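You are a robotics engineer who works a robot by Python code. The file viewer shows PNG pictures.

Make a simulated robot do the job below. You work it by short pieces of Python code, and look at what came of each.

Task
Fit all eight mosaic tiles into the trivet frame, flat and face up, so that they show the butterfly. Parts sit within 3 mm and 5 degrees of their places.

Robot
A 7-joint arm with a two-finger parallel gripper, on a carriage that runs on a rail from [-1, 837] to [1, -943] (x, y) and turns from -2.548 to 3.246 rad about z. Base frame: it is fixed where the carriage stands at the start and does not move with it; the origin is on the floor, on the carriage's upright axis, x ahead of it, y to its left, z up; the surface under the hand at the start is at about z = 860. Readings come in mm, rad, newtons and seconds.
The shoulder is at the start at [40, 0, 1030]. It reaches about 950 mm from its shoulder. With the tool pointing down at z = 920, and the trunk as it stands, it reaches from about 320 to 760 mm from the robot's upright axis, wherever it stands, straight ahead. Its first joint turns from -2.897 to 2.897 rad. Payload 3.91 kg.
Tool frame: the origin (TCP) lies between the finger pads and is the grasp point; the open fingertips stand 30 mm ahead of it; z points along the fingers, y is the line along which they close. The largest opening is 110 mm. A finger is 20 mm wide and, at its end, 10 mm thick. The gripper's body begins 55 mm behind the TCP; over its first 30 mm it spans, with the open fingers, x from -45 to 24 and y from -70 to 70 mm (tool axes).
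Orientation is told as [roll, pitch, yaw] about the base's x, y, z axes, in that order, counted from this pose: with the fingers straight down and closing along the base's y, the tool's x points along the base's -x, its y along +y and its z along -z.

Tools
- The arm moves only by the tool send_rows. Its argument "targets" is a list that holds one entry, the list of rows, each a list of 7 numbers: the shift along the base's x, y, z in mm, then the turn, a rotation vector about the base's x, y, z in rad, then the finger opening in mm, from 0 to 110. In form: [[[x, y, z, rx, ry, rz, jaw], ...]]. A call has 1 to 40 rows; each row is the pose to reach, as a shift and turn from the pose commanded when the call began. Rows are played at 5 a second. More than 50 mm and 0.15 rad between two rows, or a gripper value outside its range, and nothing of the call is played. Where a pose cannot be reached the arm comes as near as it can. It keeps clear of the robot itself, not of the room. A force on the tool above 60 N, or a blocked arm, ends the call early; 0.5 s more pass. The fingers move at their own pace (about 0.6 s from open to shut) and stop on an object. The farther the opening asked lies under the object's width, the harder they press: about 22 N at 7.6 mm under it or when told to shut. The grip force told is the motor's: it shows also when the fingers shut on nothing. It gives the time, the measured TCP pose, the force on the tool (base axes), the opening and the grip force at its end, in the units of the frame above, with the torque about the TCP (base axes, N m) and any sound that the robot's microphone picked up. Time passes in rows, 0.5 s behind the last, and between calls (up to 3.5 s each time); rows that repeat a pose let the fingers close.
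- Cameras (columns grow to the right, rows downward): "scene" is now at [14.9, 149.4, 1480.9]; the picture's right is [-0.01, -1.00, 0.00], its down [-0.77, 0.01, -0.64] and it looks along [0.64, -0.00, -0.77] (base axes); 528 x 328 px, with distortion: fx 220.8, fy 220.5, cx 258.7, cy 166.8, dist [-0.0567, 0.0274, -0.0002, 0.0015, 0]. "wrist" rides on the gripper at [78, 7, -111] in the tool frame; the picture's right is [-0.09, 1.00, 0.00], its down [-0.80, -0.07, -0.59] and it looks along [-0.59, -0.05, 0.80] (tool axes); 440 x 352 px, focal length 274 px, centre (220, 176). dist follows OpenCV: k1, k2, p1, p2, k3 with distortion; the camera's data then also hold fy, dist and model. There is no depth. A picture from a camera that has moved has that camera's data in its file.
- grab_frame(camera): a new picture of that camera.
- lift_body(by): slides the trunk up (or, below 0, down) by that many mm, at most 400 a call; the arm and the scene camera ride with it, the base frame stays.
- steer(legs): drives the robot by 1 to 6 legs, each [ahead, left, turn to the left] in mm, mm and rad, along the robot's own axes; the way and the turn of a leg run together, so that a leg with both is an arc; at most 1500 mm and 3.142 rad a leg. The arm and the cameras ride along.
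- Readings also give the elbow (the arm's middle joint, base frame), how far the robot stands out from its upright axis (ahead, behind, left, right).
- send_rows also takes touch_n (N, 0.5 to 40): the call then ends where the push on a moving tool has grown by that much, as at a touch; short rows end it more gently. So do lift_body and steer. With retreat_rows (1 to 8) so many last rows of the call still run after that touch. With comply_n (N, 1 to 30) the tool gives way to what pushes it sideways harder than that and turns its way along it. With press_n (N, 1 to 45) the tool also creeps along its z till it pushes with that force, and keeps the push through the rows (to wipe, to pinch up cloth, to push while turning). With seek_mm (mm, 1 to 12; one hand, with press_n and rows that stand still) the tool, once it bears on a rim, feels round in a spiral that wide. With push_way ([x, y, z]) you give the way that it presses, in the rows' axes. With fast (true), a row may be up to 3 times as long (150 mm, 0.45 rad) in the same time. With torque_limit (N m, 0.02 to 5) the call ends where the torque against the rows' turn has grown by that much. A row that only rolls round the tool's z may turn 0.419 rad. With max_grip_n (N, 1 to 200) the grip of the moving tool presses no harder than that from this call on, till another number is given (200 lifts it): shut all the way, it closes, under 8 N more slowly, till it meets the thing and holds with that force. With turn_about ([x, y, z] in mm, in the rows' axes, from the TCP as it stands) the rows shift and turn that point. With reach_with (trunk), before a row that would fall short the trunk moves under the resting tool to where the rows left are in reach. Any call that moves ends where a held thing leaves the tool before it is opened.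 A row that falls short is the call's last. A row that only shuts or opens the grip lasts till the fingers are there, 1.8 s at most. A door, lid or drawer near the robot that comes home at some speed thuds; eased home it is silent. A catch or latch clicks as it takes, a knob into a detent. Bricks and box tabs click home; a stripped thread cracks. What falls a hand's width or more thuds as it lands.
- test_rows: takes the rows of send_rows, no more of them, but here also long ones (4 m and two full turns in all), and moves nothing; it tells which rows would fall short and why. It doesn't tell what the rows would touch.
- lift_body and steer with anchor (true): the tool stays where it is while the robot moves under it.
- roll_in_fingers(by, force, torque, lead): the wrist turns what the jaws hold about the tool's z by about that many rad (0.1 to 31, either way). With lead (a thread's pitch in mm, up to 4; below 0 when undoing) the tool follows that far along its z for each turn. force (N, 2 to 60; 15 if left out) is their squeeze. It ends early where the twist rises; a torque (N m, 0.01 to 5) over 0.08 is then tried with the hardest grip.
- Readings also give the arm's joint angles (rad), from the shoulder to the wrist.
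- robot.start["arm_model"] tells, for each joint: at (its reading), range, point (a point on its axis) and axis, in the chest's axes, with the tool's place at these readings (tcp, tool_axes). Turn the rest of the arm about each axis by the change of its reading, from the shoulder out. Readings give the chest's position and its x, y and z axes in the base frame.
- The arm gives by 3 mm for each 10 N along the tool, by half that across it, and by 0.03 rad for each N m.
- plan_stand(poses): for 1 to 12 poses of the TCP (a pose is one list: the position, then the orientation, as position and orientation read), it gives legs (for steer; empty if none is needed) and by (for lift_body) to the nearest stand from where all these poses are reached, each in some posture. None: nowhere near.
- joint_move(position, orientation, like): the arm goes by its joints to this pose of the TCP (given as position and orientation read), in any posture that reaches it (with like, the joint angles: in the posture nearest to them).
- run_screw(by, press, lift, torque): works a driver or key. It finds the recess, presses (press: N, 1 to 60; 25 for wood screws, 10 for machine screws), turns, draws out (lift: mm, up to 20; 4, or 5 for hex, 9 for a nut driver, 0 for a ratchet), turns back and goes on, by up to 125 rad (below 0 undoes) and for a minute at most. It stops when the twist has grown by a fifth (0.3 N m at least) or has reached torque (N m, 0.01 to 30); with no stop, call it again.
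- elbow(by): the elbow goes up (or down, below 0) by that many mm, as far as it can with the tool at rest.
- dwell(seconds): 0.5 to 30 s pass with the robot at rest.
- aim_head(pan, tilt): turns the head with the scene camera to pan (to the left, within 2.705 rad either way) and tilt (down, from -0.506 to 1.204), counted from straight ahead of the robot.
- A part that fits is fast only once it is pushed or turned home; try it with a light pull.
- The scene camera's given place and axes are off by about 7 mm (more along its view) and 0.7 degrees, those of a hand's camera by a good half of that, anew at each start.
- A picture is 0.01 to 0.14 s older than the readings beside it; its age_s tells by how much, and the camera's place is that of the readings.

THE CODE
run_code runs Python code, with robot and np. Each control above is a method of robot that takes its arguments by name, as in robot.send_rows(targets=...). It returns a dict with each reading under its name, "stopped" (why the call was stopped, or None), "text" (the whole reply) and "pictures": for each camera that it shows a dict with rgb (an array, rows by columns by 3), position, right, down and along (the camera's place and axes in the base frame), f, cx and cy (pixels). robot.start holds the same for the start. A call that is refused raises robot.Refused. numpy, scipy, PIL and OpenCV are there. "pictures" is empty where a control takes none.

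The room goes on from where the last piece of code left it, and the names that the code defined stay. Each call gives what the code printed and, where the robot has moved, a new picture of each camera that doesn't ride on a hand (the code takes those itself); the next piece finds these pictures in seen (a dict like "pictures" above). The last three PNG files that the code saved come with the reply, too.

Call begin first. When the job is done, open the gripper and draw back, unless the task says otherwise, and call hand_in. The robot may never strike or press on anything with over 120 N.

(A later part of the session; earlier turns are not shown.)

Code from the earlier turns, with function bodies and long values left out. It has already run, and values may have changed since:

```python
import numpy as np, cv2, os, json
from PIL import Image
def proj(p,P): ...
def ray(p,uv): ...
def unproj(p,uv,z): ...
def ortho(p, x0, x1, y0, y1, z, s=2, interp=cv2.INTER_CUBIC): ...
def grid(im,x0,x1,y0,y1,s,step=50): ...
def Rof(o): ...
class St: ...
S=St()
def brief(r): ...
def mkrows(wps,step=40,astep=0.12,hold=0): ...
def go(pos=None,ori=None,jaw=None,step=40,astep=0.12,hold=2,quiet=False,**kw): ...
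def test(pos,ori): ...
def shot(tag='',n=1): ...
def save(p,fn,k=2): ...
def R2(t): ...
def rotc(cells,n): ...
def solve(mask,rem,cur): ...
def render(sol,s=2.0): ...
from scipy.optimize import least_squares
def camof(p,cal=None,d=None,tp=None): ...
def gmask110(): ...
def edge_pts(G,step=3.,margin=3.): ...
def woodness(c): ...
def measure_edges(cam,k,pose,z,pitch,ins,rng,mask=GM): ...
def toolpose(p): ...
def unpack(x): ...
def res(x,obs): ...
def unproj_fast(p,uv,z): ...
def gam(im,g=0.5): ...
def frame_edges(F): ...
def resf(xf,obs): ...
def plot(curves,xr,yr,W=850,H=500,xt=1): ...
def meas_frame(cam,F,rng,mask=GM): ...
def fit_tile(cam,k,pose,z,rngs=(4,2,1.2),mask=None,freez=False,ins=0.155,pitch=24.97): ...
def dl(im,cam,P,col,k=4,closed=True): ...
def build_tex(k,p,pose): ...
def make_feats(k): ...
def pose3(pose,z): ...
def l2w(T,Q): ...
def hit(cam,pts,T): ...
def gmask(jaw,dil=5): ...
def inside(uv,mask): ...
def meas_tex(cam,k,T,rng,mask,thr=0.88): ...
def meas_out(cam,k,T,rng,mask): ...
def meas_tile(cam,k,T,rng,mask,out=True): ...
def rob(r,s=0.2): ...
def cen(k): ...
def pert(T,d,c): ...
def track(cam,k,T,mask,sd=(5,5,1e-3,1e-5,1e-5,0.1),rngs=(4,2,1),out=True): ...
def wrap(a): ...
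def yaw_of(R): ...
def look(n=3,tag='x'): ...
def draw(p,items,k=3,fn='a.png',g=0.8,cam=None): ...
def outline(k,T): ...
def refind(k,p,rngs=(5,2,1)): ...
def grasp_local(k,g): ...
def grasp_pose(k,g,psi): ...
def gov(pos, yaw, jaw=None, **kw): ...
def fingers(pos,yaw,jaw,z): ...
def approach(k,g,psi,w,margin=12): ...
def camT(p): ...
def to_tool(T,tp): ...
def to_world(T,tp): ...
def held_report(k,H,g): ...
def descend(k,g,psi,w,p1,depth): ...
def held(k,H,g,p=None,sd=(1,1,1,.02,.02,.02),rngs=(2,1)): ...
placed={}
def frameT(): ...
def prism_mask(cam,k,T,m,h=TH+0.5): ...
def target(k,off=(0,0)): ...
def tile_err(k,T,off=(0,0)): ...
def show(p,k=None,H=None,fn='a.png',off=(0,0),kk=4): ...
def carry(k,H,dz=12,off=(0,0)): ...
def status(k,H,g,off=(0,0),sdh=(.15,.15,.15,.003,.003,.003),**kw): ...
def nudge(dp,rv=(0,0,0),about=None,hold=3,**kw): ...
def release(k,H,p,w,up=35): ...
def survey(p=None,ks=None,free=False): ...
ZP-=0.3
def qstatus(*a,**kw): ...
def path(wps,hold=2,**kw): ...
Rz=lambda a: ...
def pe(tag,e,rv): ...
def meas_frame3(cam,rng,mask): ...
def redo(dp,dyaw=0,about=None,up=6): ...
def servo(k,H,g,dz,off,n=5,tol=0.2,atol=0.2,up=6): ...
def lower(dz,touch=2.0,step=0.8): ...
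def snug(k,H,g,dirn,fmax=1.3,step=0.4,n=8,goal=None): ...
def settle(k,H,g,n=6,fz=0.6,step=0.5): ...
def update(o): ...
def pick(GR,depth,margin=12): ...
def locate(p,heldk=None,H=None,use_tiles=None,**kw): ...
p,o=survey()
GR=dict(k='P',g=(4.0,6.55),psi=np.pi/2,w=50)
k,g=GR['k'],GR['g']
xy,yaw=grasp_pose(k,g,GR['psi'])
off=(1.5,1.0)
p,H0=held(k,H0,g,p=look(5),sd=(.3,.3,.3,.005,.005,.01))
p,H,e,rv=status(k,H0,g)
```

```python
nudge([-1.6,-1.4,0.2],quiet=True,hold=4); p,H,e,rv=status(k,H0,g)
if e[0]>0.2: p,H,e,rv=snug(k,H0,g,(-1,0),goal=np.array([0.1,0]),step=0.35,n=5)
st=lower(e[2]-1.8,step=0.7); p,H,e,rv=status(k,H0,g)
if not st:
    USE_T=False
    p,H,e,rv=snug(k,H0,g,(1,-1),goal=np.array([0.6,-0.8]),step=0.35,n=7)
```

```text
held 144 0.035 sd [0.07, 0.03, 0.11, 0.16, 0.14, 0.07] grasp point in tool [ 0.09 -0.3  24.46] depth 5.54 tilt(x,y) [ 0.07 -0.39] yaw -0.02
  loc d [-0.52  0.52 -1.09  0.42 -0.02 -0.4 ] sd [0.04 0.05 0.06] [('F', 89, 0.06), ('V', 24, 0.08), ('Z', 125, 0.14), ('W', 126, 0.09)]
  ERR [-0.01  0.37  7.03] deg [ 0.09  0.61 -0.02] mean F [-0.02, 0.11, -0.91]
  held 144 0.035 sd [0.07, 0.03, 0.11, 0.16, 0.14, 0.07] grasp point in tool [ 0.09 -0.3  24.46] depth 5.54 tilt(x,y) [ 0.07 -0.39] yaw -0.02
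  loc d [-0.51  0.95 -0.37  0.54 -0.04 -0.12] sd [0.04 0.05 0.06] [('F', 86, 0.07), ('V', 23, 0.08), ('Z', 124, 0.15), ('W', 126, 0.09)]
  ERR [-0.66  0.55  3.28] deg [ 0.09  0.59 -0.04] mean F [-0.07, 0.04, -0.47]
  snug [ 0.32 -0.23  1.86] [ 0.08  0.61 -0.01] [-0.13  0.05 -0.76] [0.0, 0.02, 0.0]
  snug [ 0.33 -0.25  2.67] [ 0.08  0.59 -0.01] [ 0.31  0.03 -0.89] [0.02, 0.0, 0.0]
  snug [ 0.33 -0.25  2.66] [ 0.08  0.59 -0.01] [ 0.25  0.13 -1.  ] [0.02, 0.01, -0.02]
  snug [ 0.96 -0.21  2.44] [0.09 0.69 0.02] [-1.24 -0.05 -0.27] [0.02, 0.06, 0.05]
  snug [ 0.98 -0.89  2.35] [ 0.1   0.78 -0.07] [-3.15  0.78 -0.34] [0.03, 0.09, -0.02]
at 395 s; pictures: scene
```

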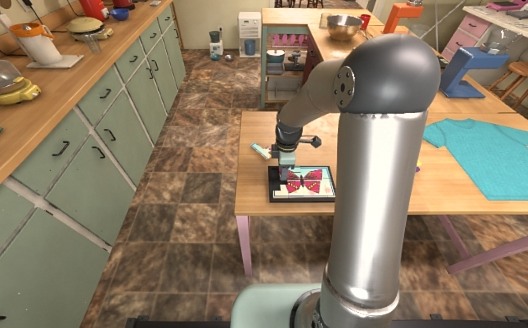

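```python
nudge([-0.3,-0.1,-1.5],quiet=True)
p,H,e,rv=settle(k,H0,g,step=0.45,fz=0.3)
if e[1]>-0.5: p,H,e,rv=snug(k,H0,g,(0,-1),goal=np.array([0.6,-0.7]),step=0.35,n=4,fmax=2.5)
release(k,H,p,50,up=45)
gov([470,230,990],0.,hold=3); p,o=survey(); update(o); show(p);
```

```text
settle [ 0.97 -0.93  0.08] [ 0.1   0.74 -0.05] [-2.61  0.   -0.05] [0.02, 0.06, 0.03]
  settle [ 0.98 -0.92  0.03] [ 0.1   0.75 -0.05] [-2.46 -0.14 -0.26] [0.0, 0.04, -0.01]
  settle [ 0.93 -0.85 -0.14] [ 0.07  0.6  -0.05] [-0.29 -0.23 -0.44] [0.01, 0.02, -0.02]
  settle [ 0.93 -0.79 -1.06] [ 0.07  0.59 -0.04] [ 0.12 -0.12 -0.52] [0.0, 0.02, -0.01]
  settle [ 0.9  -0.8  -1.06] [-0.01  0.51 -0.05] [-0.26 -0.06  2.29] [-0.03, 0.0, 0.03]
t 403.3 pos [487.6, 255.5, 906.2] ori [-0.001, -0.001, 1.571] F [0.5, -0.8, 0.7] T [0.0, -0.02, -0.02] w 54.5 g 0.1 stop None d [-0.7  0.5 -2.2]
t 405.5 pos [487.8, 254.1, 953.0] ori [0.001, -0.001, 1.571] F [-0.3, -0.8, 0.1] T [-0.01, -0.01, 0.0] w 100.1 g 0.1 stop None d [-0.5 -0.9 -0.4]
t 409.0 pos [470.2, 228.3, 989.1] ori [-0.001, 0.004, 0.0] F [-0.5, 0.3, -0.4] T [0.0, 0.02, -0.04] w 100.1 g 0.0 stop None d [ 0.2 -1.7 -0.9]
  loc d [-0.31  0.58 -0.9   0.19  0.27 -0.28] sd [0.1  0.09 0.07] [('F', 150, 0.04)]
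   L err [ 0.37 -0.62 -0.  ] deg [ 0.   -0.    0.15] 56 0.033 sd [0.05, 0.04, 0.0, 0.0, 0.0, 0.07]
   N err [-0.16 -0.51 -0.  ] deg [ 0.    0.   -0.42] 100 0.052 sd [0.04, 0.03, 0.0, 0.0, 0.0, 0.07]
   U err [-0.51 -0.82 -0.  ] deg [0.   0.   0.03] 70 0.069 sd [0.05, 0.05, 0.0, 0.0, 0.0, 0.13]
   V err [ 0.11 -1.14 -0.  ] deg [-0.    0.   -0.13] 222 0.055 sd [0.02, 0.03, 0.0, 0.0, 0.0, 0.05]
   Z err [-0.1  -0.97 -0.  ] deg [ 0.    0.   -0.09] 108 0.066 sd [0.03, 0.04, 0.0, 0.0, 0.0, 0.08]
   W err [-0.65 -0.61 -0.  ] deg [-0.    0.   -0.13] 93 0.057 sd [0.08, 0.06, 0.0, 0.0, 0.0, 0.2]
   P err [ 0.87 -1.5  -0.  ] deg [0. 0. 0.] 157 0.115 sd [0.03, 0.06, 0.0, 0.0, 0.0, 0.08]
at 409 s; pictures: scene, a.png
```

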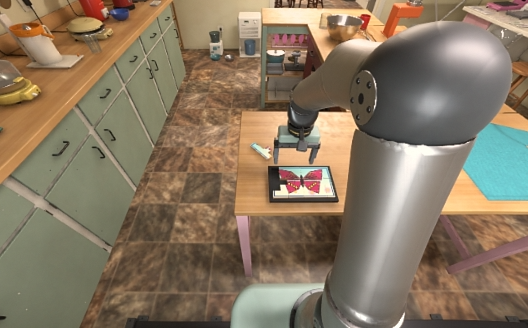

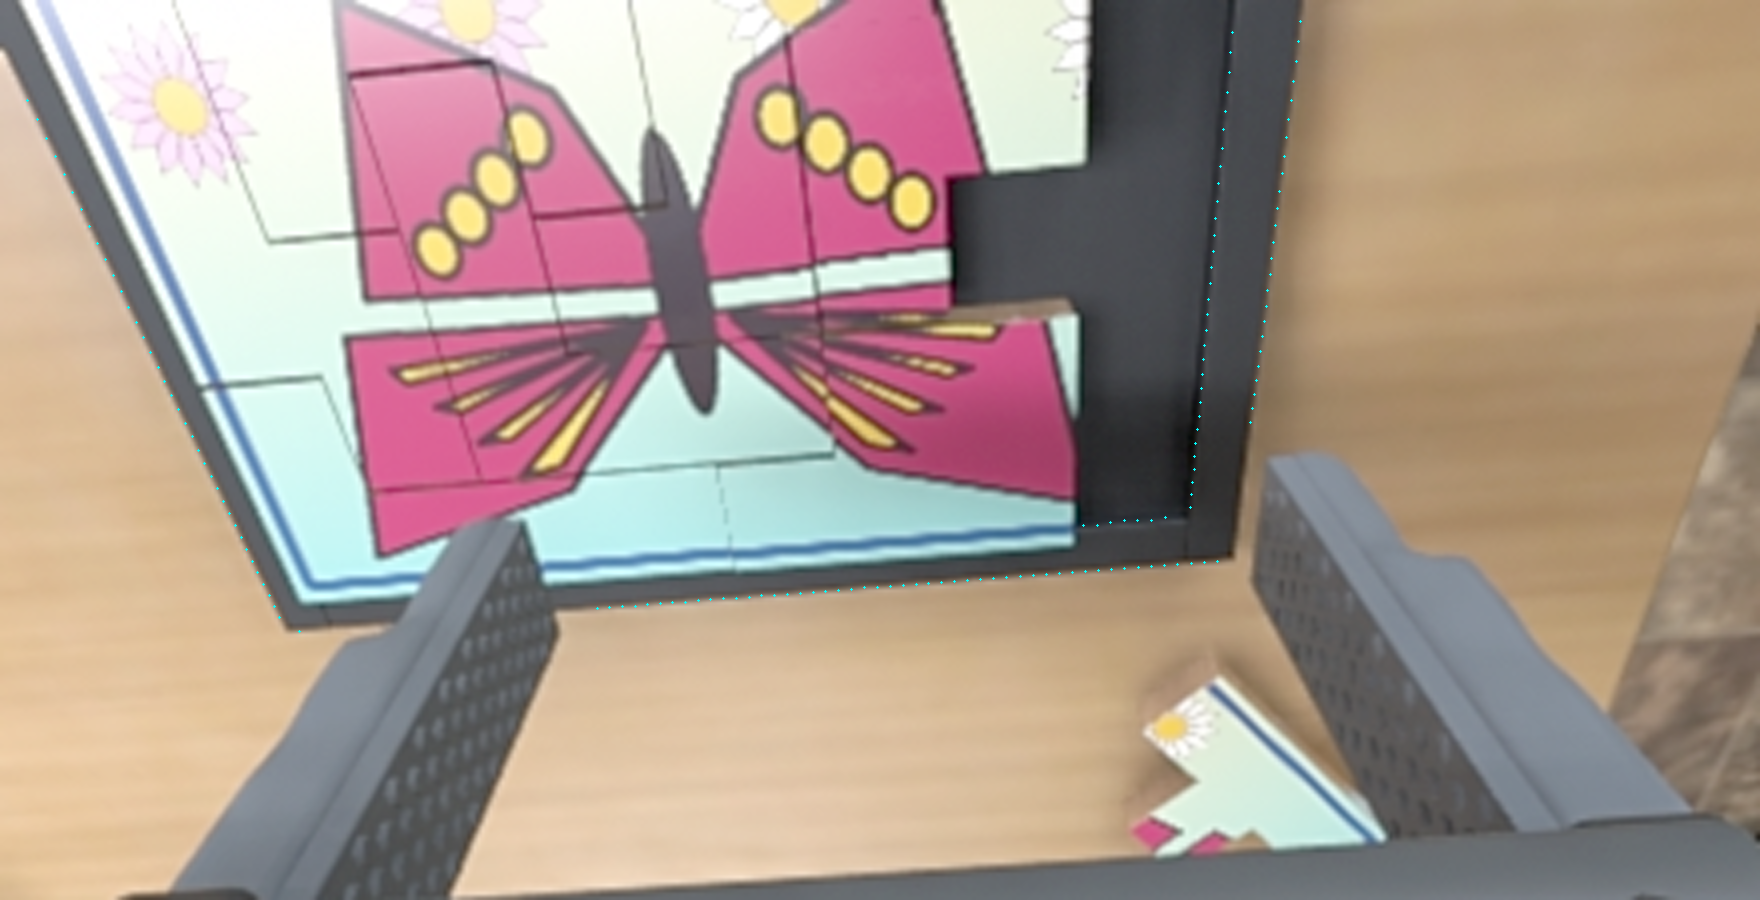

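```python
placed['P']=o['P'][0]
GR=dict(k='Y',g=(2.52,7.0),psi=0.,w=50); k,g=GR['k'],GR['g']
p,H0=pick(GR,3.7,margin=11)
```

```text
grasp [604.3 311.9] 41.2
t 410.7 pos [604.3, 311.0, 958.9] ori [-0.001, 0.005, 0.723] F [0.6, -0.6, -0.2] T [0.01, 0.01, -0.05] w 100.1 g 0.0 stop None d [ 0.  -0.9 -1.1]
Y seen [593.04  268.116   0.718] 172 0.052 [0.92, -0.02, 0.0, 0.0, -0.0, -0.09]
t 412.0 pos [604.1, 311.4, 912.4] ori [-0.002, 0.003, 0.723] F [-0.1, 0.7, 0.4] T [-0.01, -0.03, 0.04] w 60.7 g 0.0 stop None d [-0.4 -1.4 -2.6]
Y seen [592.374 268.484   0.72 ] 172 0.075 [-0.77, 0.4, 0.0, 0.0, -0.0, 0.11]
tool - grasp [-0.15 -0.4 ] 0.19
t 412.9 pos [604.7, 313.1, 901.7] ori [0.005, -0.001, 0.716] F [0.7, -0.3, -0.1] T [0.0, 0.02, 0.03] w 60.7 g 0.1 stop None d [ 0.1 -0.1 -3.2]
{'n': 168, 'med': 0.075, 'd': [0.17, 0.32, -0.13, 0.01, -0.02, 0.03], 'sd': [0.06, 0.06, 0.13, 0.05, 0.05, 0.04]} grasp point in tool [ 0.37 -0.53 31.65] depth -1.65 tilt(x,y) [-0.07  0.26] yaw -0.32
t 413.8 pos [605.0, 312.0, 897.3] ori [0.005, -0.001, 0.716] F [-0.3, -1.0, -0.2] T [-0.03, 0.02, -0.01] w 60.7 g 0.1 stop None d [ 0.3 -0.6 -2.3]
{'n': 145, 'med': 0.049, 'd': [0.04, -0.61, 0.0, -0.01, -0.02, -0.04], 'sd': [0.06, 0.07, 0.17, 0.06, 0.06, 0.05]} grasp point in tool [ 0.65 -0.13 26.45] depth 3.55 tilt(x,y) [-0.07  0.3 ] yaw -0.27
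t 415.6 pos [605.0, 312.0, 897.2] ori [0.005, -0.001, 0.716] F [0.2, -0.2, 0.4] T [-0.02, -0.01, 0.0] w 48.6 g 22.1 stop None d [ 0.3 -0.6 -2.4]
  held 126 0.051 sd [0.09, 0.03, 0.16, 0.21, 0.22, 0.05] grasp point in tool [ 0.76 -0.22 26.27] depth 3.73 tilt(x,y) [-0.09  0.53] yaw -0.22
t 416.9 pos [605.4, 311.5, 913.4] ori [0.005, -0.001, 0.716] F [0.0, -0.7, -1.3] T [-0.03, 0.02, 0.01] w 48.6 g 22.2 stop None d [ 0.7 -1.1 -1.2]
  held 129 0.049 sd [0.11, 0.03, 0.19, 0.28, 0.29, 0.05] grasp point in tool [ 0.79 -0.21 26.26] depth 3.74 tilt(x,y) [-0.33  0.8 ] yaw -0.24
at 417 s; pictures: scene, a.png, b.png
```

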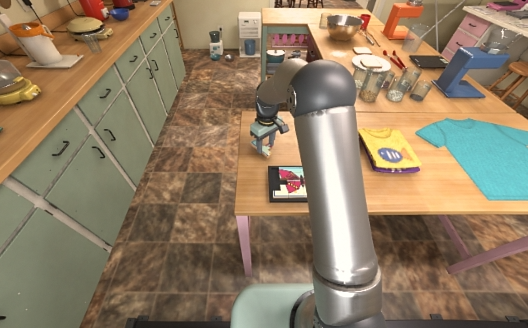

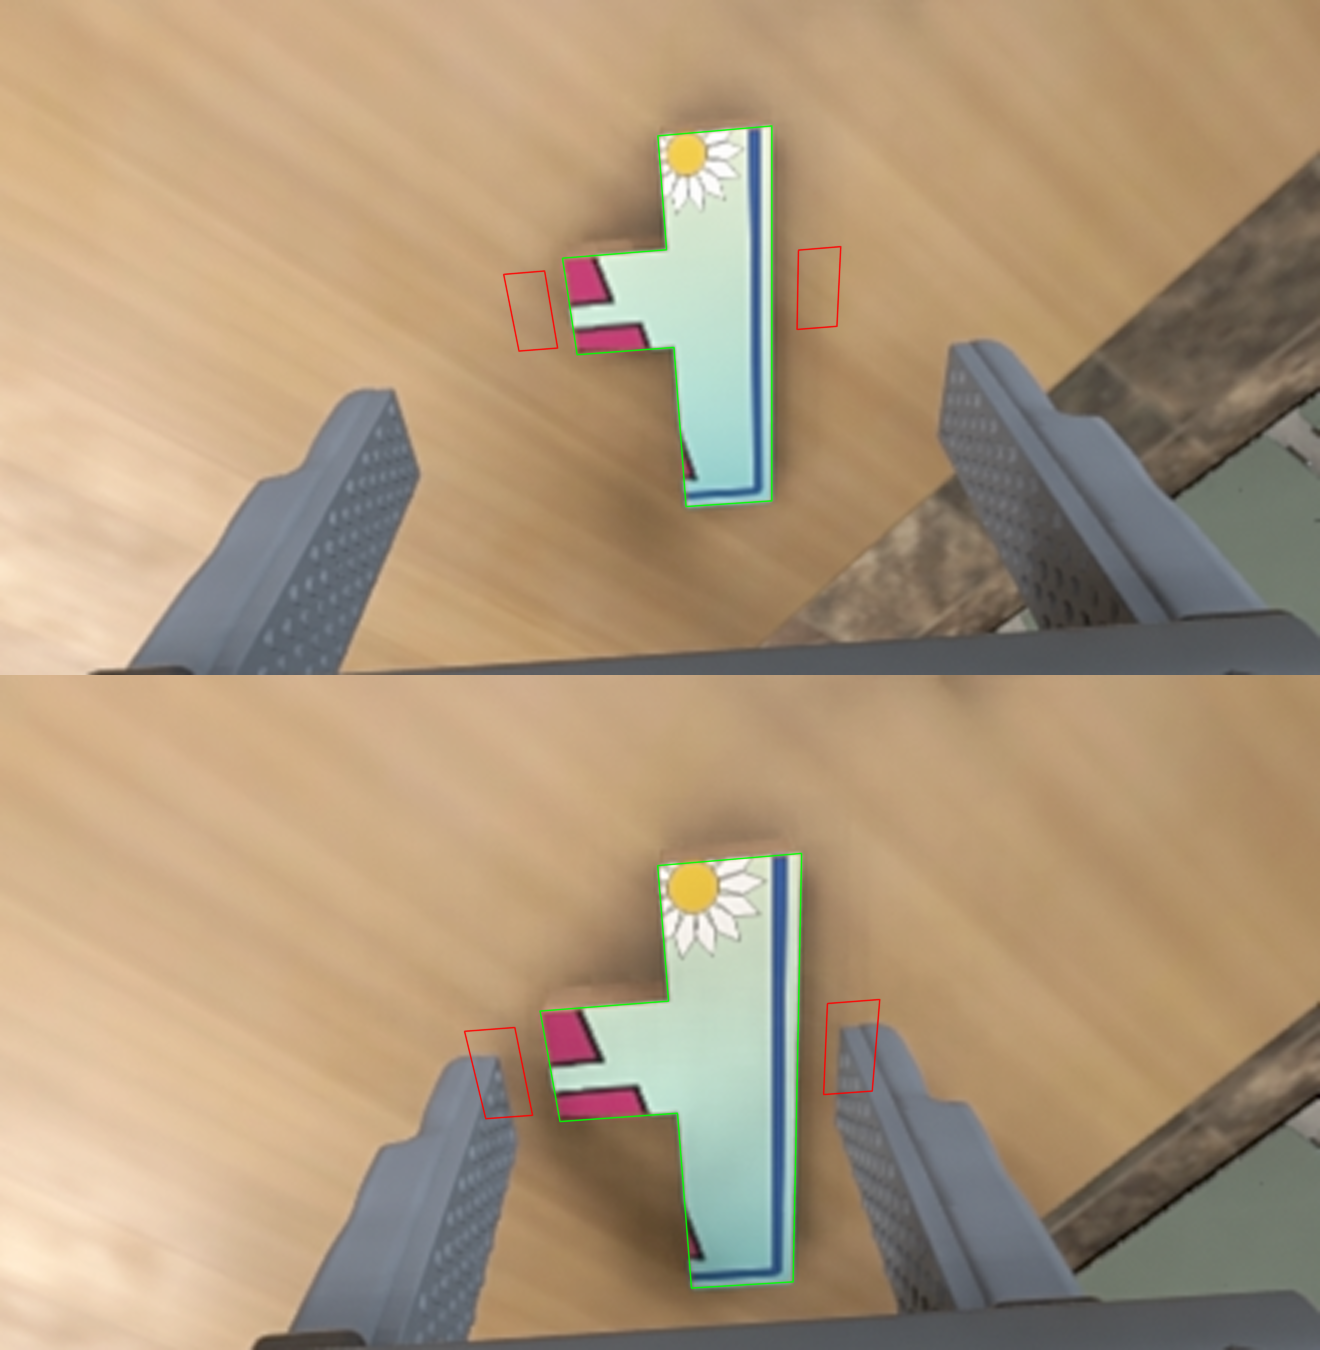

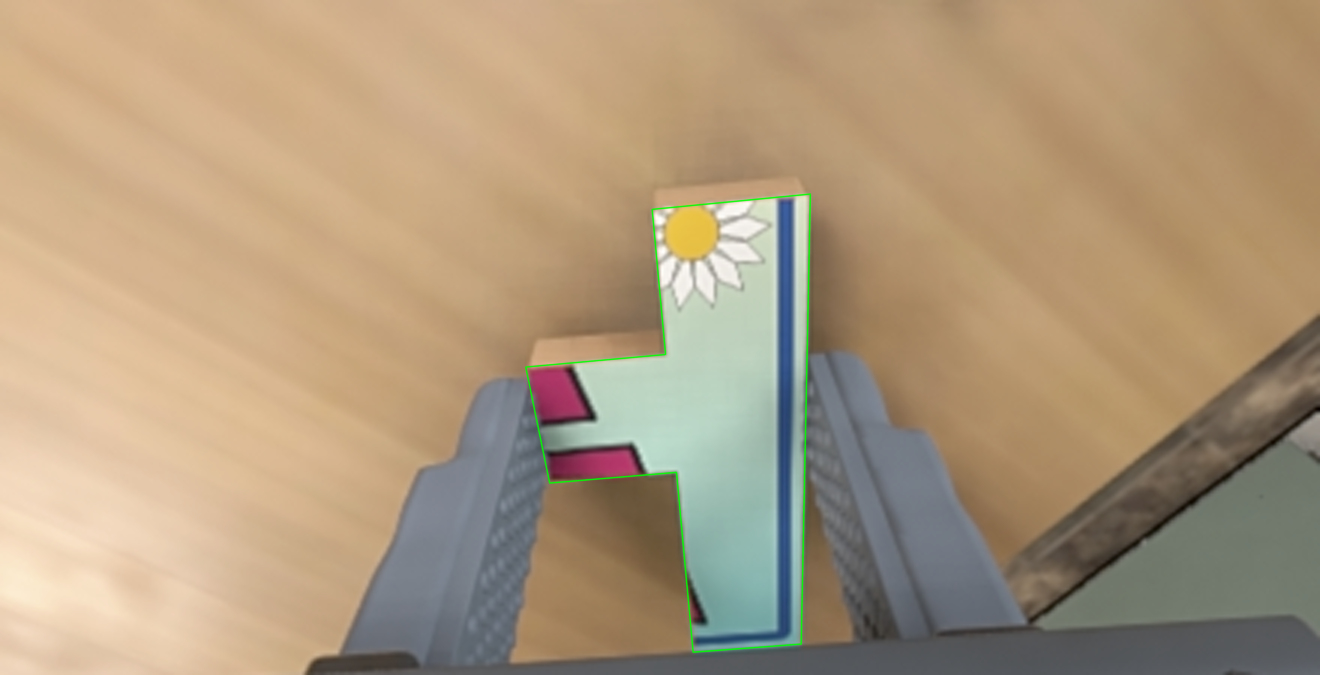

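```python
USE_T=True
off=(0.1,0.8)
carry(k,H0,dz=16,off=off)
p,H0=held(k,H0,g,p=look(5),sd=(.3,.3,.3,.005,.005,.01))
p,H,e,rv=servo(k,H0,g,13.3,off,n=5,tol=0.5,atol=0.3)
if abs(e[0])<0.7 and e[1]>-1.2:
    st=lower(e[2]-8.0,step=0.7)
p,H,e,rv=status(k,H0,g)
show(p,k,H);
```

```text
t 421.2 pos [450.5, 268.2, 923.5] ori [0.002, 0.006, 0.002] F [0.1, 0.2, -1.9] T [0.0, 0.04, -0.01] w 48.6 g 22.3 stop None d [ 0.1 -1.1 -2.6]
  held 83 0.034 sd [0.1, 0.03, 0.18, 0.22, 0.24, 0.06] grasp point in tool [ 0.77 -0.2  26.26] depth 3.74 tilt(x,y) [-0.44  0.79] yaw -0.23
servo [ 0.   -0.02 14.32] [-0.79  0.76  0.27] [0.002, 0.006, 0.002] [-0.365, 0.33, -0.194, 2.11, 0.096, 0.714, 0.106]
servo [ 0.11  0.86 14.05] [-0.85  0.27 -0.24] [0.0, -0.003, -0.007] [-0.37, 0.326, -0.195, 2.117, 0.094, 0.703, 0.119]
servo [-0.6   0.81 12.56] [-0.85  0.25 -0.24] [0.0, -0.003, -0.007] [-0.368, 0.328, -0.194, 2.119, 0.094, 0.698, 0.119]
servo [ 0.37 -1.27 13.96] [-0.83  0.26 -0.23] [0.0, -0.003, -0.007] [-0.363, 0.326, -0.195, 2.117, 0.094, 0.703, 0.113]
servo [ 0.03  0.7  12.88] [-0.84  0.27 -0.24] [0.0, -0.003, -0.007] [-0.367, 0.328, -0.194, 2.117, 0.094, 0.7, 0.119]
servo [-0.67 -0.26 13.31] [-0.9   0.27  0.26] [-0.002, -0.003, 0.001] [-0.363, 0.326, -0.19, 2.119, 0.093, 0.7, 0.11]
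  held 84 0.034 sd [0.07, 0.03, 0.12, 0.15, 0.16, 0.06] grasp point in tool [ 0.8  -0.2  26.25] depth 3.75 tilt(x,y) [-0.45  0.83] yaw -0.24
  loc d [ 0.03  0.38 -0.62 -0.   -0.3   0.67] sd [0.05 0.04 0.07] [('F', 17, 0.1), ('L', 75, 0.07), ('N', 29, 0.05), ('U', 59, 0.06), ('V', 211, 0.06), ('Z', 155, 0.11), ('W', 82, 0.11), ('P', 46, 0.12)]
  ERR [-0.26  0.73  7.84] deg [-0.93  0.26  0.25] mean F [0.08, 0.49, -1.35]
at 431 s; pictures: scene, a.png
```

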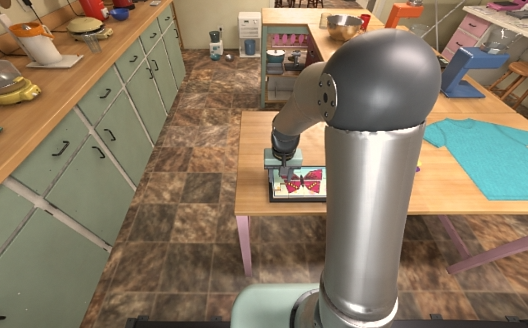

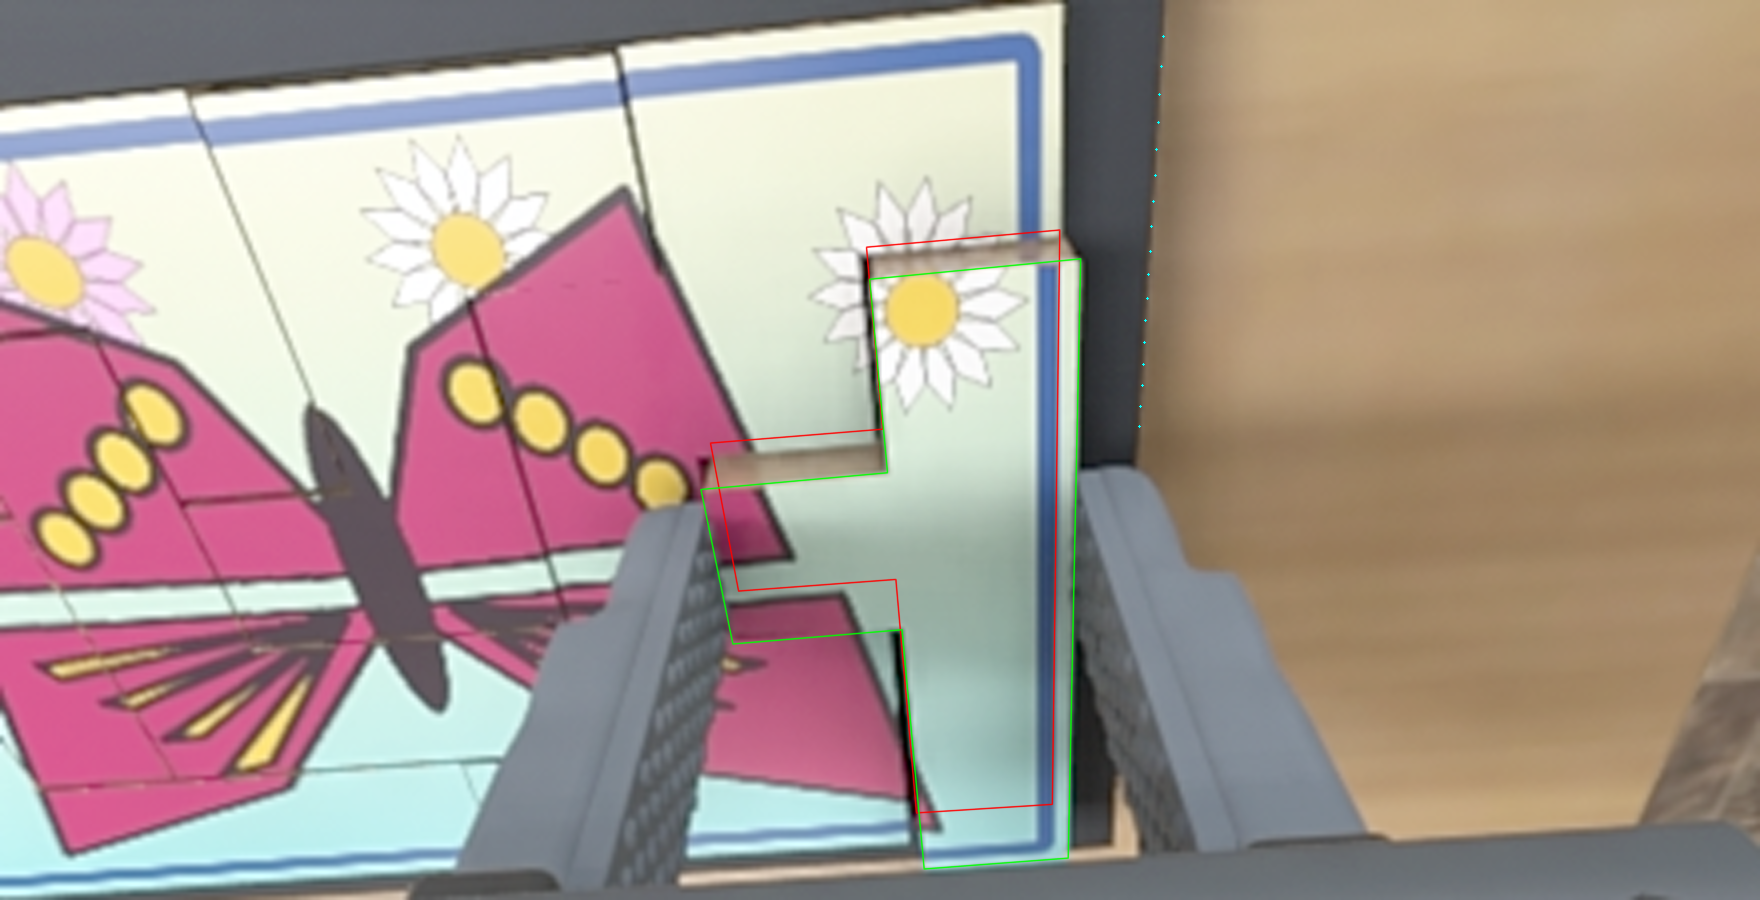

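```python
nudge([0,-1.2,-1.0],quiet=True,hold=4); p,H,e,rv=status(k,H0,g)
if e[1]>-0.3: p,H,e,rv=snug(k,H0,g,(0,-1),goal=np.array([0,-0.5]),step=0.35,n=5)
st=lower(e[2]-4.3,step=0.5); p,H,e,rv=status(k,H0,g); show(p,k,H);
```

```text
held 88 0.036 sd [0.07, 0.03, 0.12, 0.15, 0.16, 0.06] grasp point in tool [ 0.84 -0.21 26.23] depth 3.77 tilt(x,y) [-0.41  0.82] yaw -0.24
  loc d [-0.18  0.19 -0.41 -0.   -0.25  0.55] sd [0.05 0.04 0.07] [('F', 17, 0.1), ('L', 74, 0.08), ('N', 29, 0.04), ('U', 61, 0.06), ('V', 210, 0.05), ('Z', 156, 0.11), ('W', 80, 0.12), ('P', 47, 0.12)]
  ERR [-0.36 -0.32  6.59] deg [-0.93  0.21  0.26] mean F [-0.17, -0.12, -0.85]
  held 90 0.043 sd [0.07, 0.03, 0.12, 0.15, 0.16, 0.06] grasp point in tool [ 0.87 -0.21 26.22] depth 3.78 tilt(x,y) [-0.38  0.83] yaw -0.23
  loc d [ 0.41  0.19 -0.6  -0.08 -0.37  0.32] sd [0.05 0.04 0.07] [('F', 17, 0.12), ('L', 61, 0.07), ('N', 23, 0.06), ('U', 57, 0.05), ('V', 208, 0.06), ('Z', 159, 0.12), ('W', 80, 0.13), ('P', 41, 0.11)]
  ERR [ 0.58 -0.35  4.12] deg [-0.91  0.17  0.26] mean F [0.12, 0.22, -0.92]
at 434 s; pictures: scene, a.png
```

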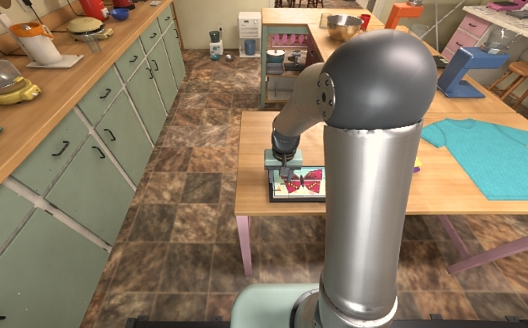

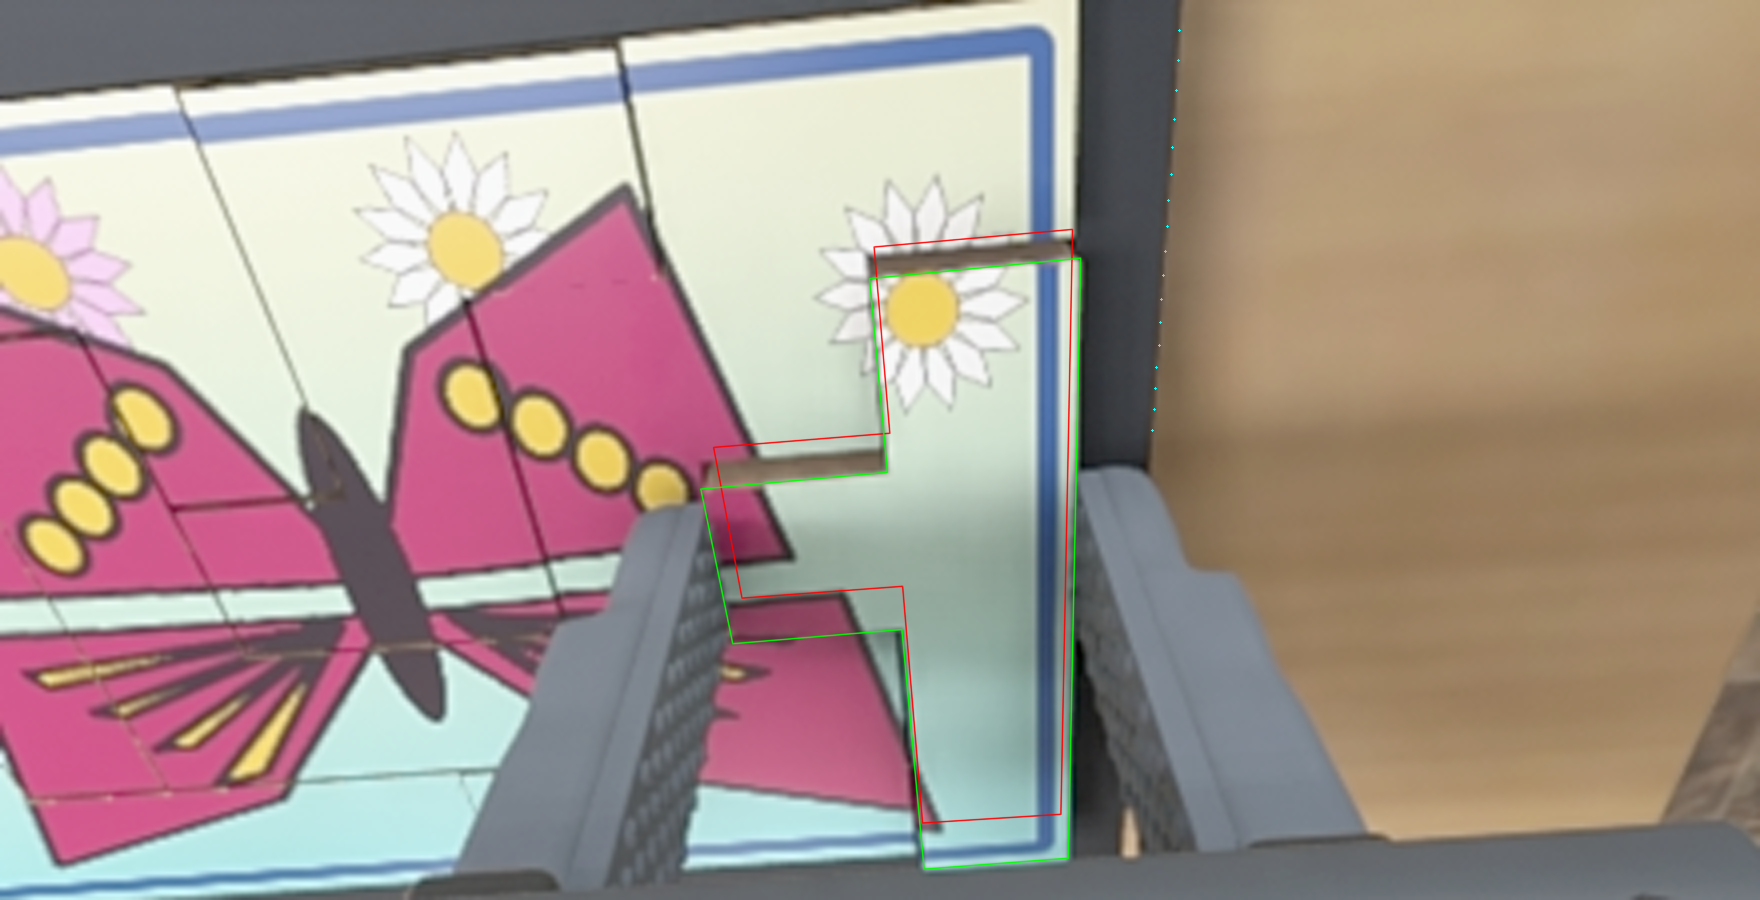

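```python
for i in range(6):
    nudge([-0.25,0,0],quiet=True,hold=4); p,H,e,rv=qstatus(k,H0,g); pe('y',e,rv); print(S.last['mean force'])
    if e[0]<0.15: break
if e[0]<0.3 and e[1]<0.2:
    release(k,H,p,50,up=45)
    gov([455,215,1000],0.,hold=3); p,o=survey(); update(o); survey(p,['Y'],free=True); show(p);
```

```text
y [-0.12 -0.37  4.69] [-0.93  0.19  0.27] [-0.002, -0.003, 0.001] [-0.358, 0.344, -0.187, 2.124, 0.098, 0.677, 0.101]
[0.06, -0.04, -0.64]
t 436.0 pos [450.6, 267.0, 915.9] ori [-0.002, -0.003, 0.001] F [0.1, 0.2, 0.8] T [0.0, 0.01, 0.0] w 54.8 g 0.1 stop None d [ 0.4 -0.5 -0.4]
t 438.3 pos [450.6, 266.4, 959.4] ori [0.0, -0.004, 0.001] F [-0.8, -0.8, -0.3] T [0.01, -0.01, -0.01] w 100.1 g 0.0 stop None d [ 0.4 -1.1 -1.9]
t 439.4 pos [454.6, 215.9, 998.4] ori [0.0, -0.004, 0.001] F [-0.5, -0.5, 0.2] T [0.02, 0.01, 0.01] w 100.1 g 0.2 stop None d [-0.4  0.9 -1.6]
  loc d [-0.27  0.42 -1.13  0.21 -0.13  0.21] sd [0.11 0.1  0.06] [('F', 120, 0.04)]
   L err [ 0.32 -0.61 -0.  ] deg [ 0.   -0.    0.14] 55 0.056 sd [0.06, 0.06, 0.0, 0.0, 0.0, 0.12]
   N err [-0.12 -0.56 -0.  ] deg [ 0.    0.   -0.32] 111 0.066 sd [0.03, 0.03, 0.0, 0.0, 0.0, 0.06]
   U err [-0.45 -0.91 -0.  ] deg [0.   0.   0.18] 103 0.087 sd [0.03, 0.04, 0.0, 0.0, 0.0, 0.08]
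   V err [ 0.06 -1.17 -0.  ] deg [-0.    0.   -0.09] 223 0.059 sd [0.02, 0.03, 0.0, 0.0, 0.0, 0.05]
   Z err [-0.1  -1.07 -0.  ] deg [ 0.    0.   -0.11] 138 0.08 sd [0.03, 0.03, 0.0, 0.0, 0.0, 0.06]
   W err [-0.77 -0.7  -0.  ] deg [-0.   -0.    0.05] 103 0.057 sd [0.05, 0.04, 0.0, 0.0, 0.0, 0.11]
   P err [ 0.81 -1.5  -0.  ] deg [0. 0. 0.] 155 0.118 sd [0.03, 0.06, 0.0, 0.0, 0.0, 0.08]
   Y err [-0.36 -0.58 -0.  ] deg [-0.    0.    0.27] 96 0.084 sd [0.04, 0.03, 0.0, 0.0, 0.0, 0.06]
  loc d [-0.27  0.42 -1.13  0.21 -0.13  0.21] sd [0.11 0.1  0.06] [('F', 120, 0.04)]
   Y err [-0.09 -0.33 -0.88] deg [-0.36  0.09  0.3 ] 97 0.052 sd [0.12, 0.09, 0.32, 0.36, 0.2, 0.07]
at 439 s; pictures: scene, a.png
```

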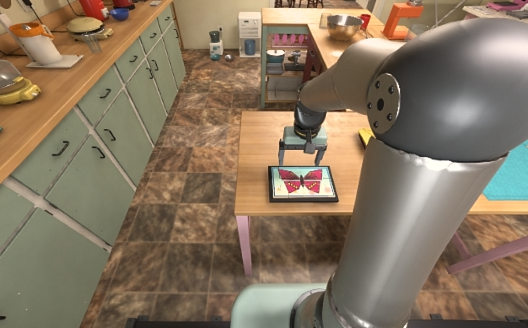

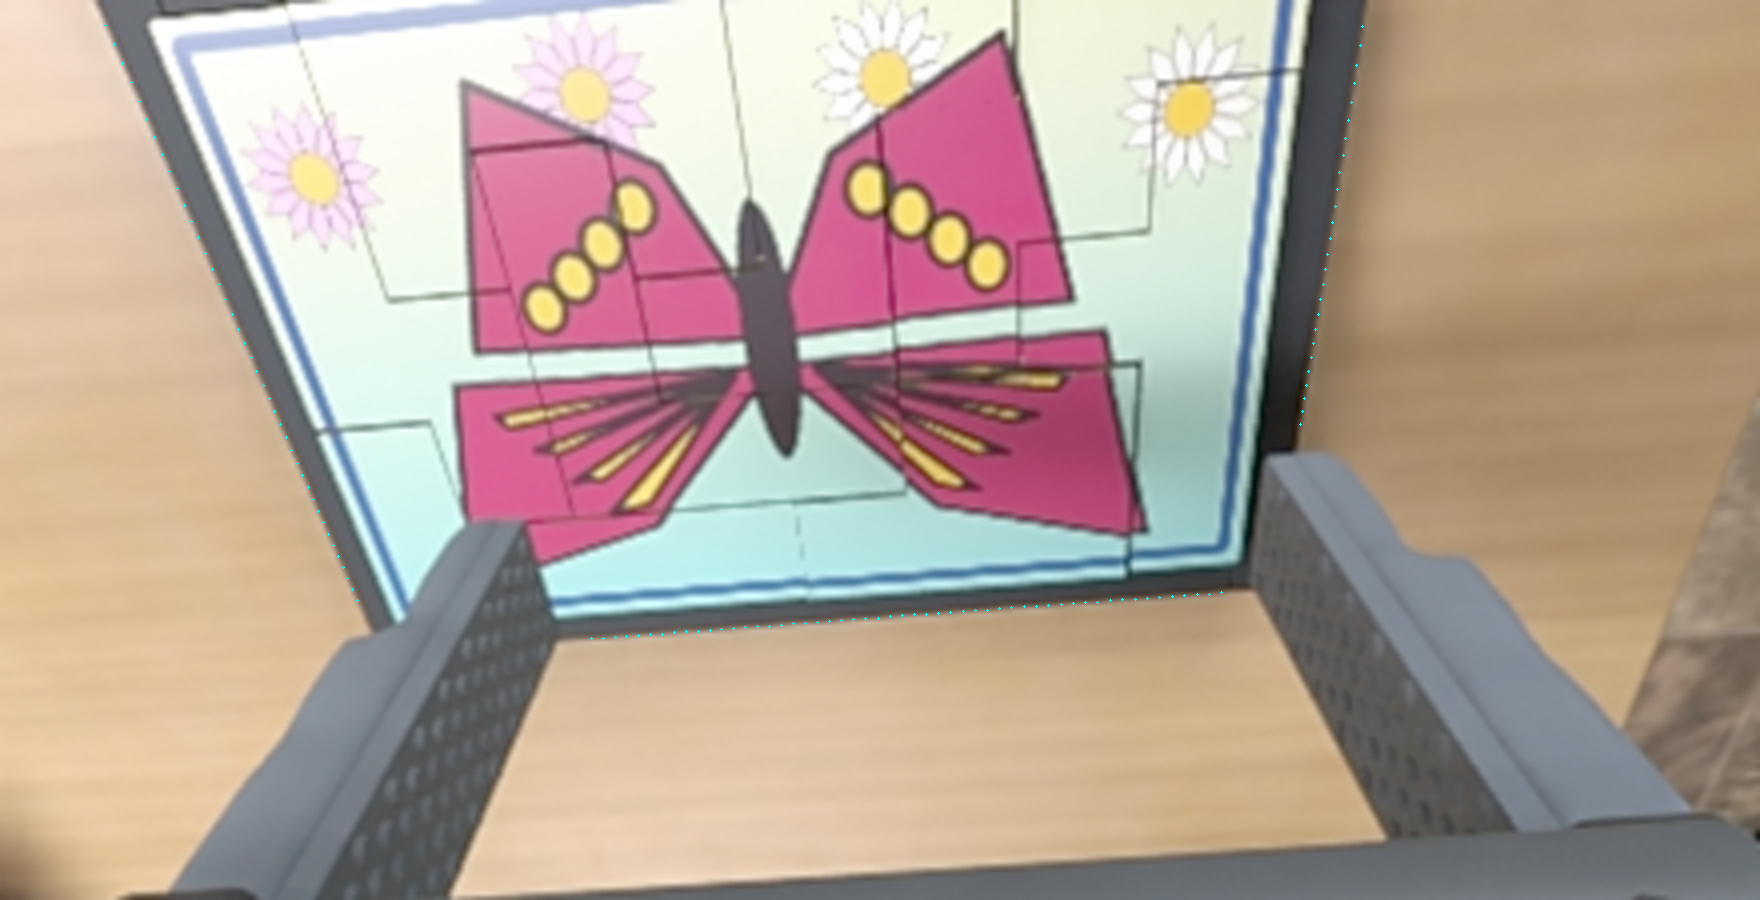

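```python
vs=[p]
for P,yaw in (([450,180,1030],np.pi/2),([455,195,1010],2.7),([425,195,1030],0.),([450,205,1030],-np.pi/2)):
    gov(P,yaw,hold=3,quiet=True); q=look(4); locate(q,use_tiles=False); vs.append(q)
for kk in placed:
    T=placed[kk]; c=cen(kk); d=np.zeros(6)
    for rng in (2.5,1.2):
        ob=[(q['camL'],*meas_tex(q['camL'],kk,pert(T,d,c),rng,q['m0'])) for q in vs]; ob=[o_ for o_ in ob if len(o_[1])]
        s_=least_squares(lambda y: np.concatenate([rob(np.sum((hit(cm,pts,pert(T,y,c))-P_)*N_,1),0.3) for cm,P_,N_,pts in ob]),d,x_scale=[1,1,1,.02,.02,.02]); d=s_.x
    e,rv=tile_err(kk,pert(T,d,c)); print(kk,'offset mm',np.round(e,2),'tilt/turn deg',np.round(np.degrees(rv),2),sum(len(o_[1]) for o_ in ob))
q=vs[3]; Image.fromarray(ortho(q['camL'],360,540,65,320,ZP,5)).save('a.png')
save(vs[2]['rgb'][:225],'b.png',3)
```

```text
loc d [-0.47  0.21 -0.35  0.33 -0.17  0.36] sd [0.1  0.14 0.07] [('F', 163, 0.04)]
  loc d [-0.42  0.73 -1.05  0.85 -0.02  1.  ] sd [0.11 0.11 0.06] [('F', 118, 0.03)]
  loc d [-0.65  0.15 -0.68  0.17  0.1   0.34] sd [0.15 0.12 0.06] [('F', 121, 0.05)]
  loc d [ 0.03  0.4  -0.47  0.13  0.12  0.64] sd [0.1  0.14 0.07] [('F', 165, 0.04)]
L offset mm [ 0.31 -0.68 -0.05] tilt/turn deg [ 0.11 -0.14  0.19] 319
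N offset mm [-0.22 -0.52  0.12] tilt/turn deg [ 0.6  -0.1  -0.18] 442
U offset mm [-0.56 -0.85  0.16] tilt/turn deg [0.36 0.35 0.11] 498
V offset mm [-0.03 -1.09  0.18] tilt/turn deg [ 0.15  0.29 -0.05] 1012
Z offset mm [-0.15 -0.93 -0.05] tilt/turn deg [ 0.01 -0.44 -0.2 ] 694
W offset mm [-0.78 -0.63  0.11] tilt/turn deg [-0.32 -0.1  -0.18] 565
P offset mm [ 0.68 -1.46  0.24] tilt/turn deg [-0.25  0.36 -0.06] 732
Y offset mm [-0.55 -0.56  0.14] tilt/turn deg [-0.41  0.42  0.48] 356
at 454 s; pictures: scene, a.png, b.png
```

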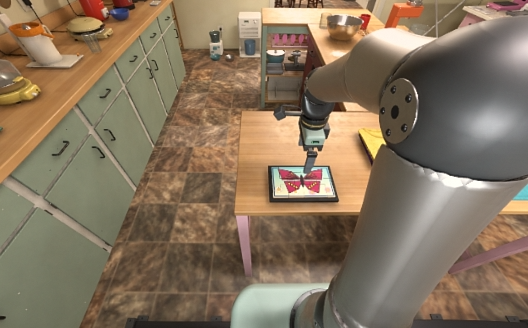

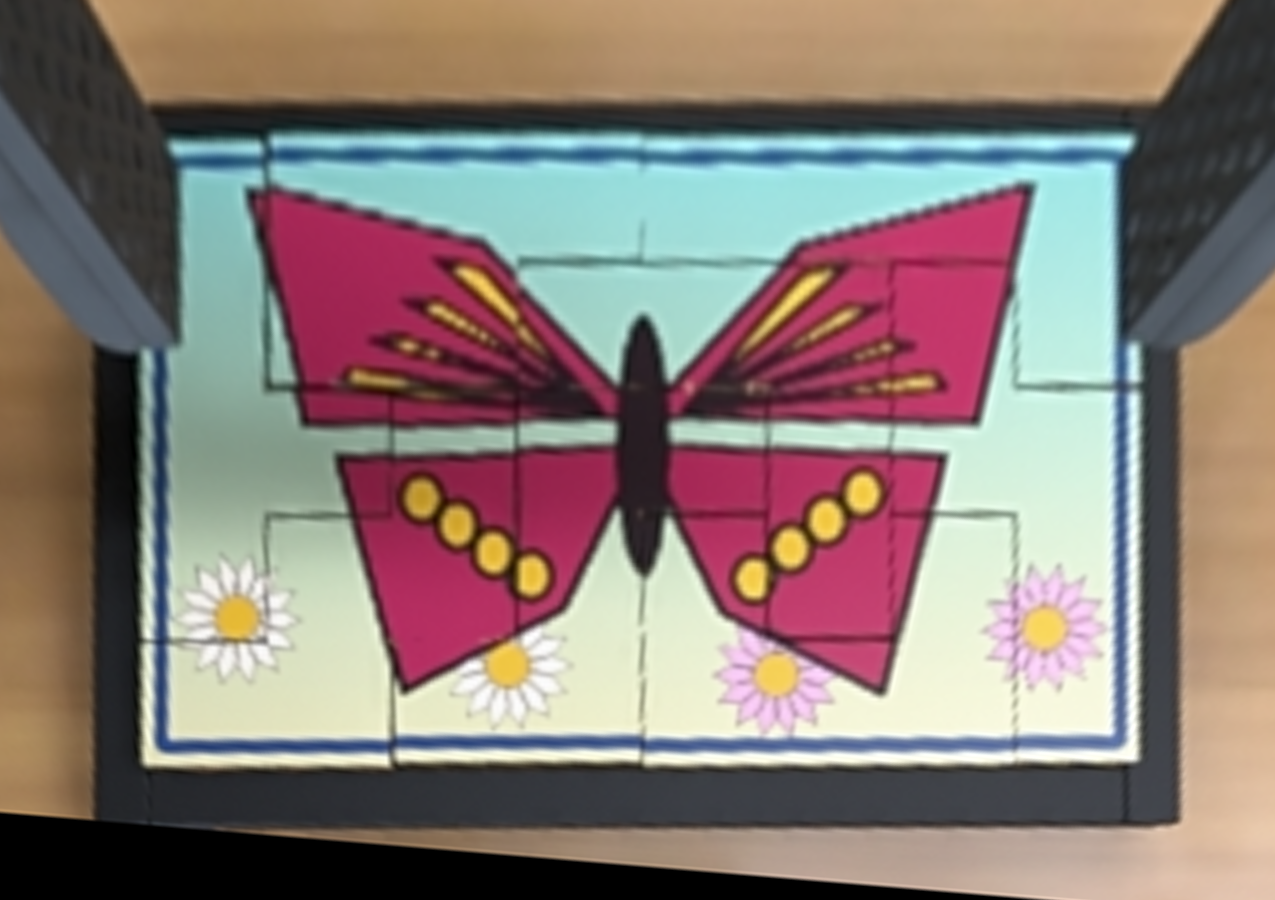

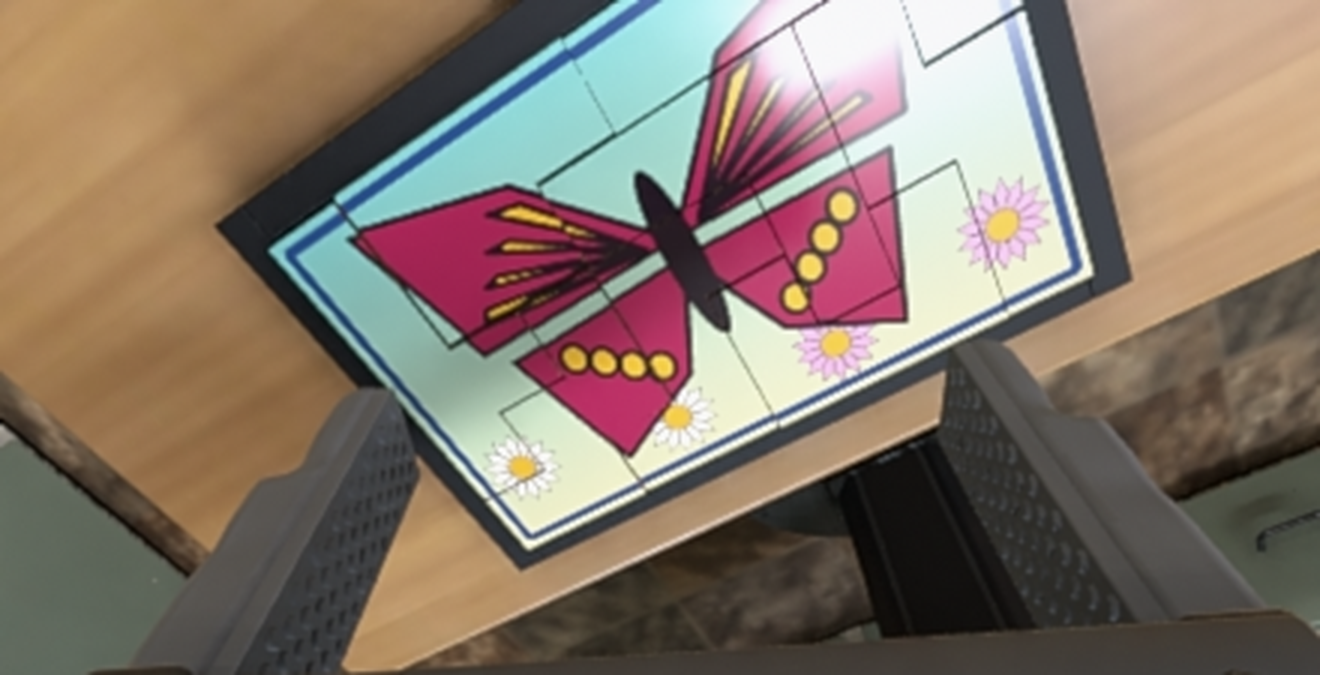

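```python
gov([420,170,1110],0.,jaw=110,hold=3)
robot.dwell(seconds=2)
p,o=survey(look(4)); save(p,'a.png')
```

```text
t 457.9 pos [419.4, 169.1, 1108.7] ori [0.0, -0.004, 0.001] F [1.1, -0.2, 0.1] T [0.02, -0.02, -0.01] w 109.8 g 0.1 stop None d [-0.6 -0.9 -1.3]
  loc d [ 0.29  0.18 -0.76  0.76 -0.24 -0.68] sd [0.17 0.16 0.07] [('F', 151, 0.06)]
   L err [ 0.26 -0.61 -0.  ] deg [ 0.   -0.    0.07] 95 0.144 sd [0.04, 0.04, 0.0, 0.0, 0.0, 0.08]
   N err [-0.02 -0.56 -0.  ] deg [ 0.    0.   -0.31] 100 0.1 sd [0.04, 0.03, 0.0, 0.0, 0.0, 0.07]
   U err [-0.39 -0.95 -0.  ] deg [0.   0.   0.16] 119 0.116 sd [0.03, 0.04, 0.0, 0.0, 0.0, 0.08]
   V err [ 0.08 -1.2  -0.  ] deg [-0.    0.    0.05] 149 0.15 sd [0.03, 0.04, 0.0, 0.0, 0.0, 0.06]
   Z err [ 0.05 -0.96 -0.  ] deg [ 0.    0.   -0.33] 145 0.182 sd [0.03, 0.04, 0.0, 0.0, 0.0, 0.06]
   W err [-0.59 -0.71 -0.  ] deg [-0.   -0.   -0.14] 111 0.125 sd [0.03, 0.04, 0.0, 0.0, 0.0, 0.07]
   P err [ 0.83 -1.62 -0.  ] deg [ 0.   0.  -0.1] 117 0.196 sd [0.03, 0.07, 0.0, 0.0, 0.0, 0.09]
   Y err [-0.4  -0.58 -0.  ] deg [-0.    0.    0.36] 87 0.148 sd [0.06, 0.03, 0.0, 0.0, 0.0, 0.07]
at 460 s; pictures: scene, a.png
```

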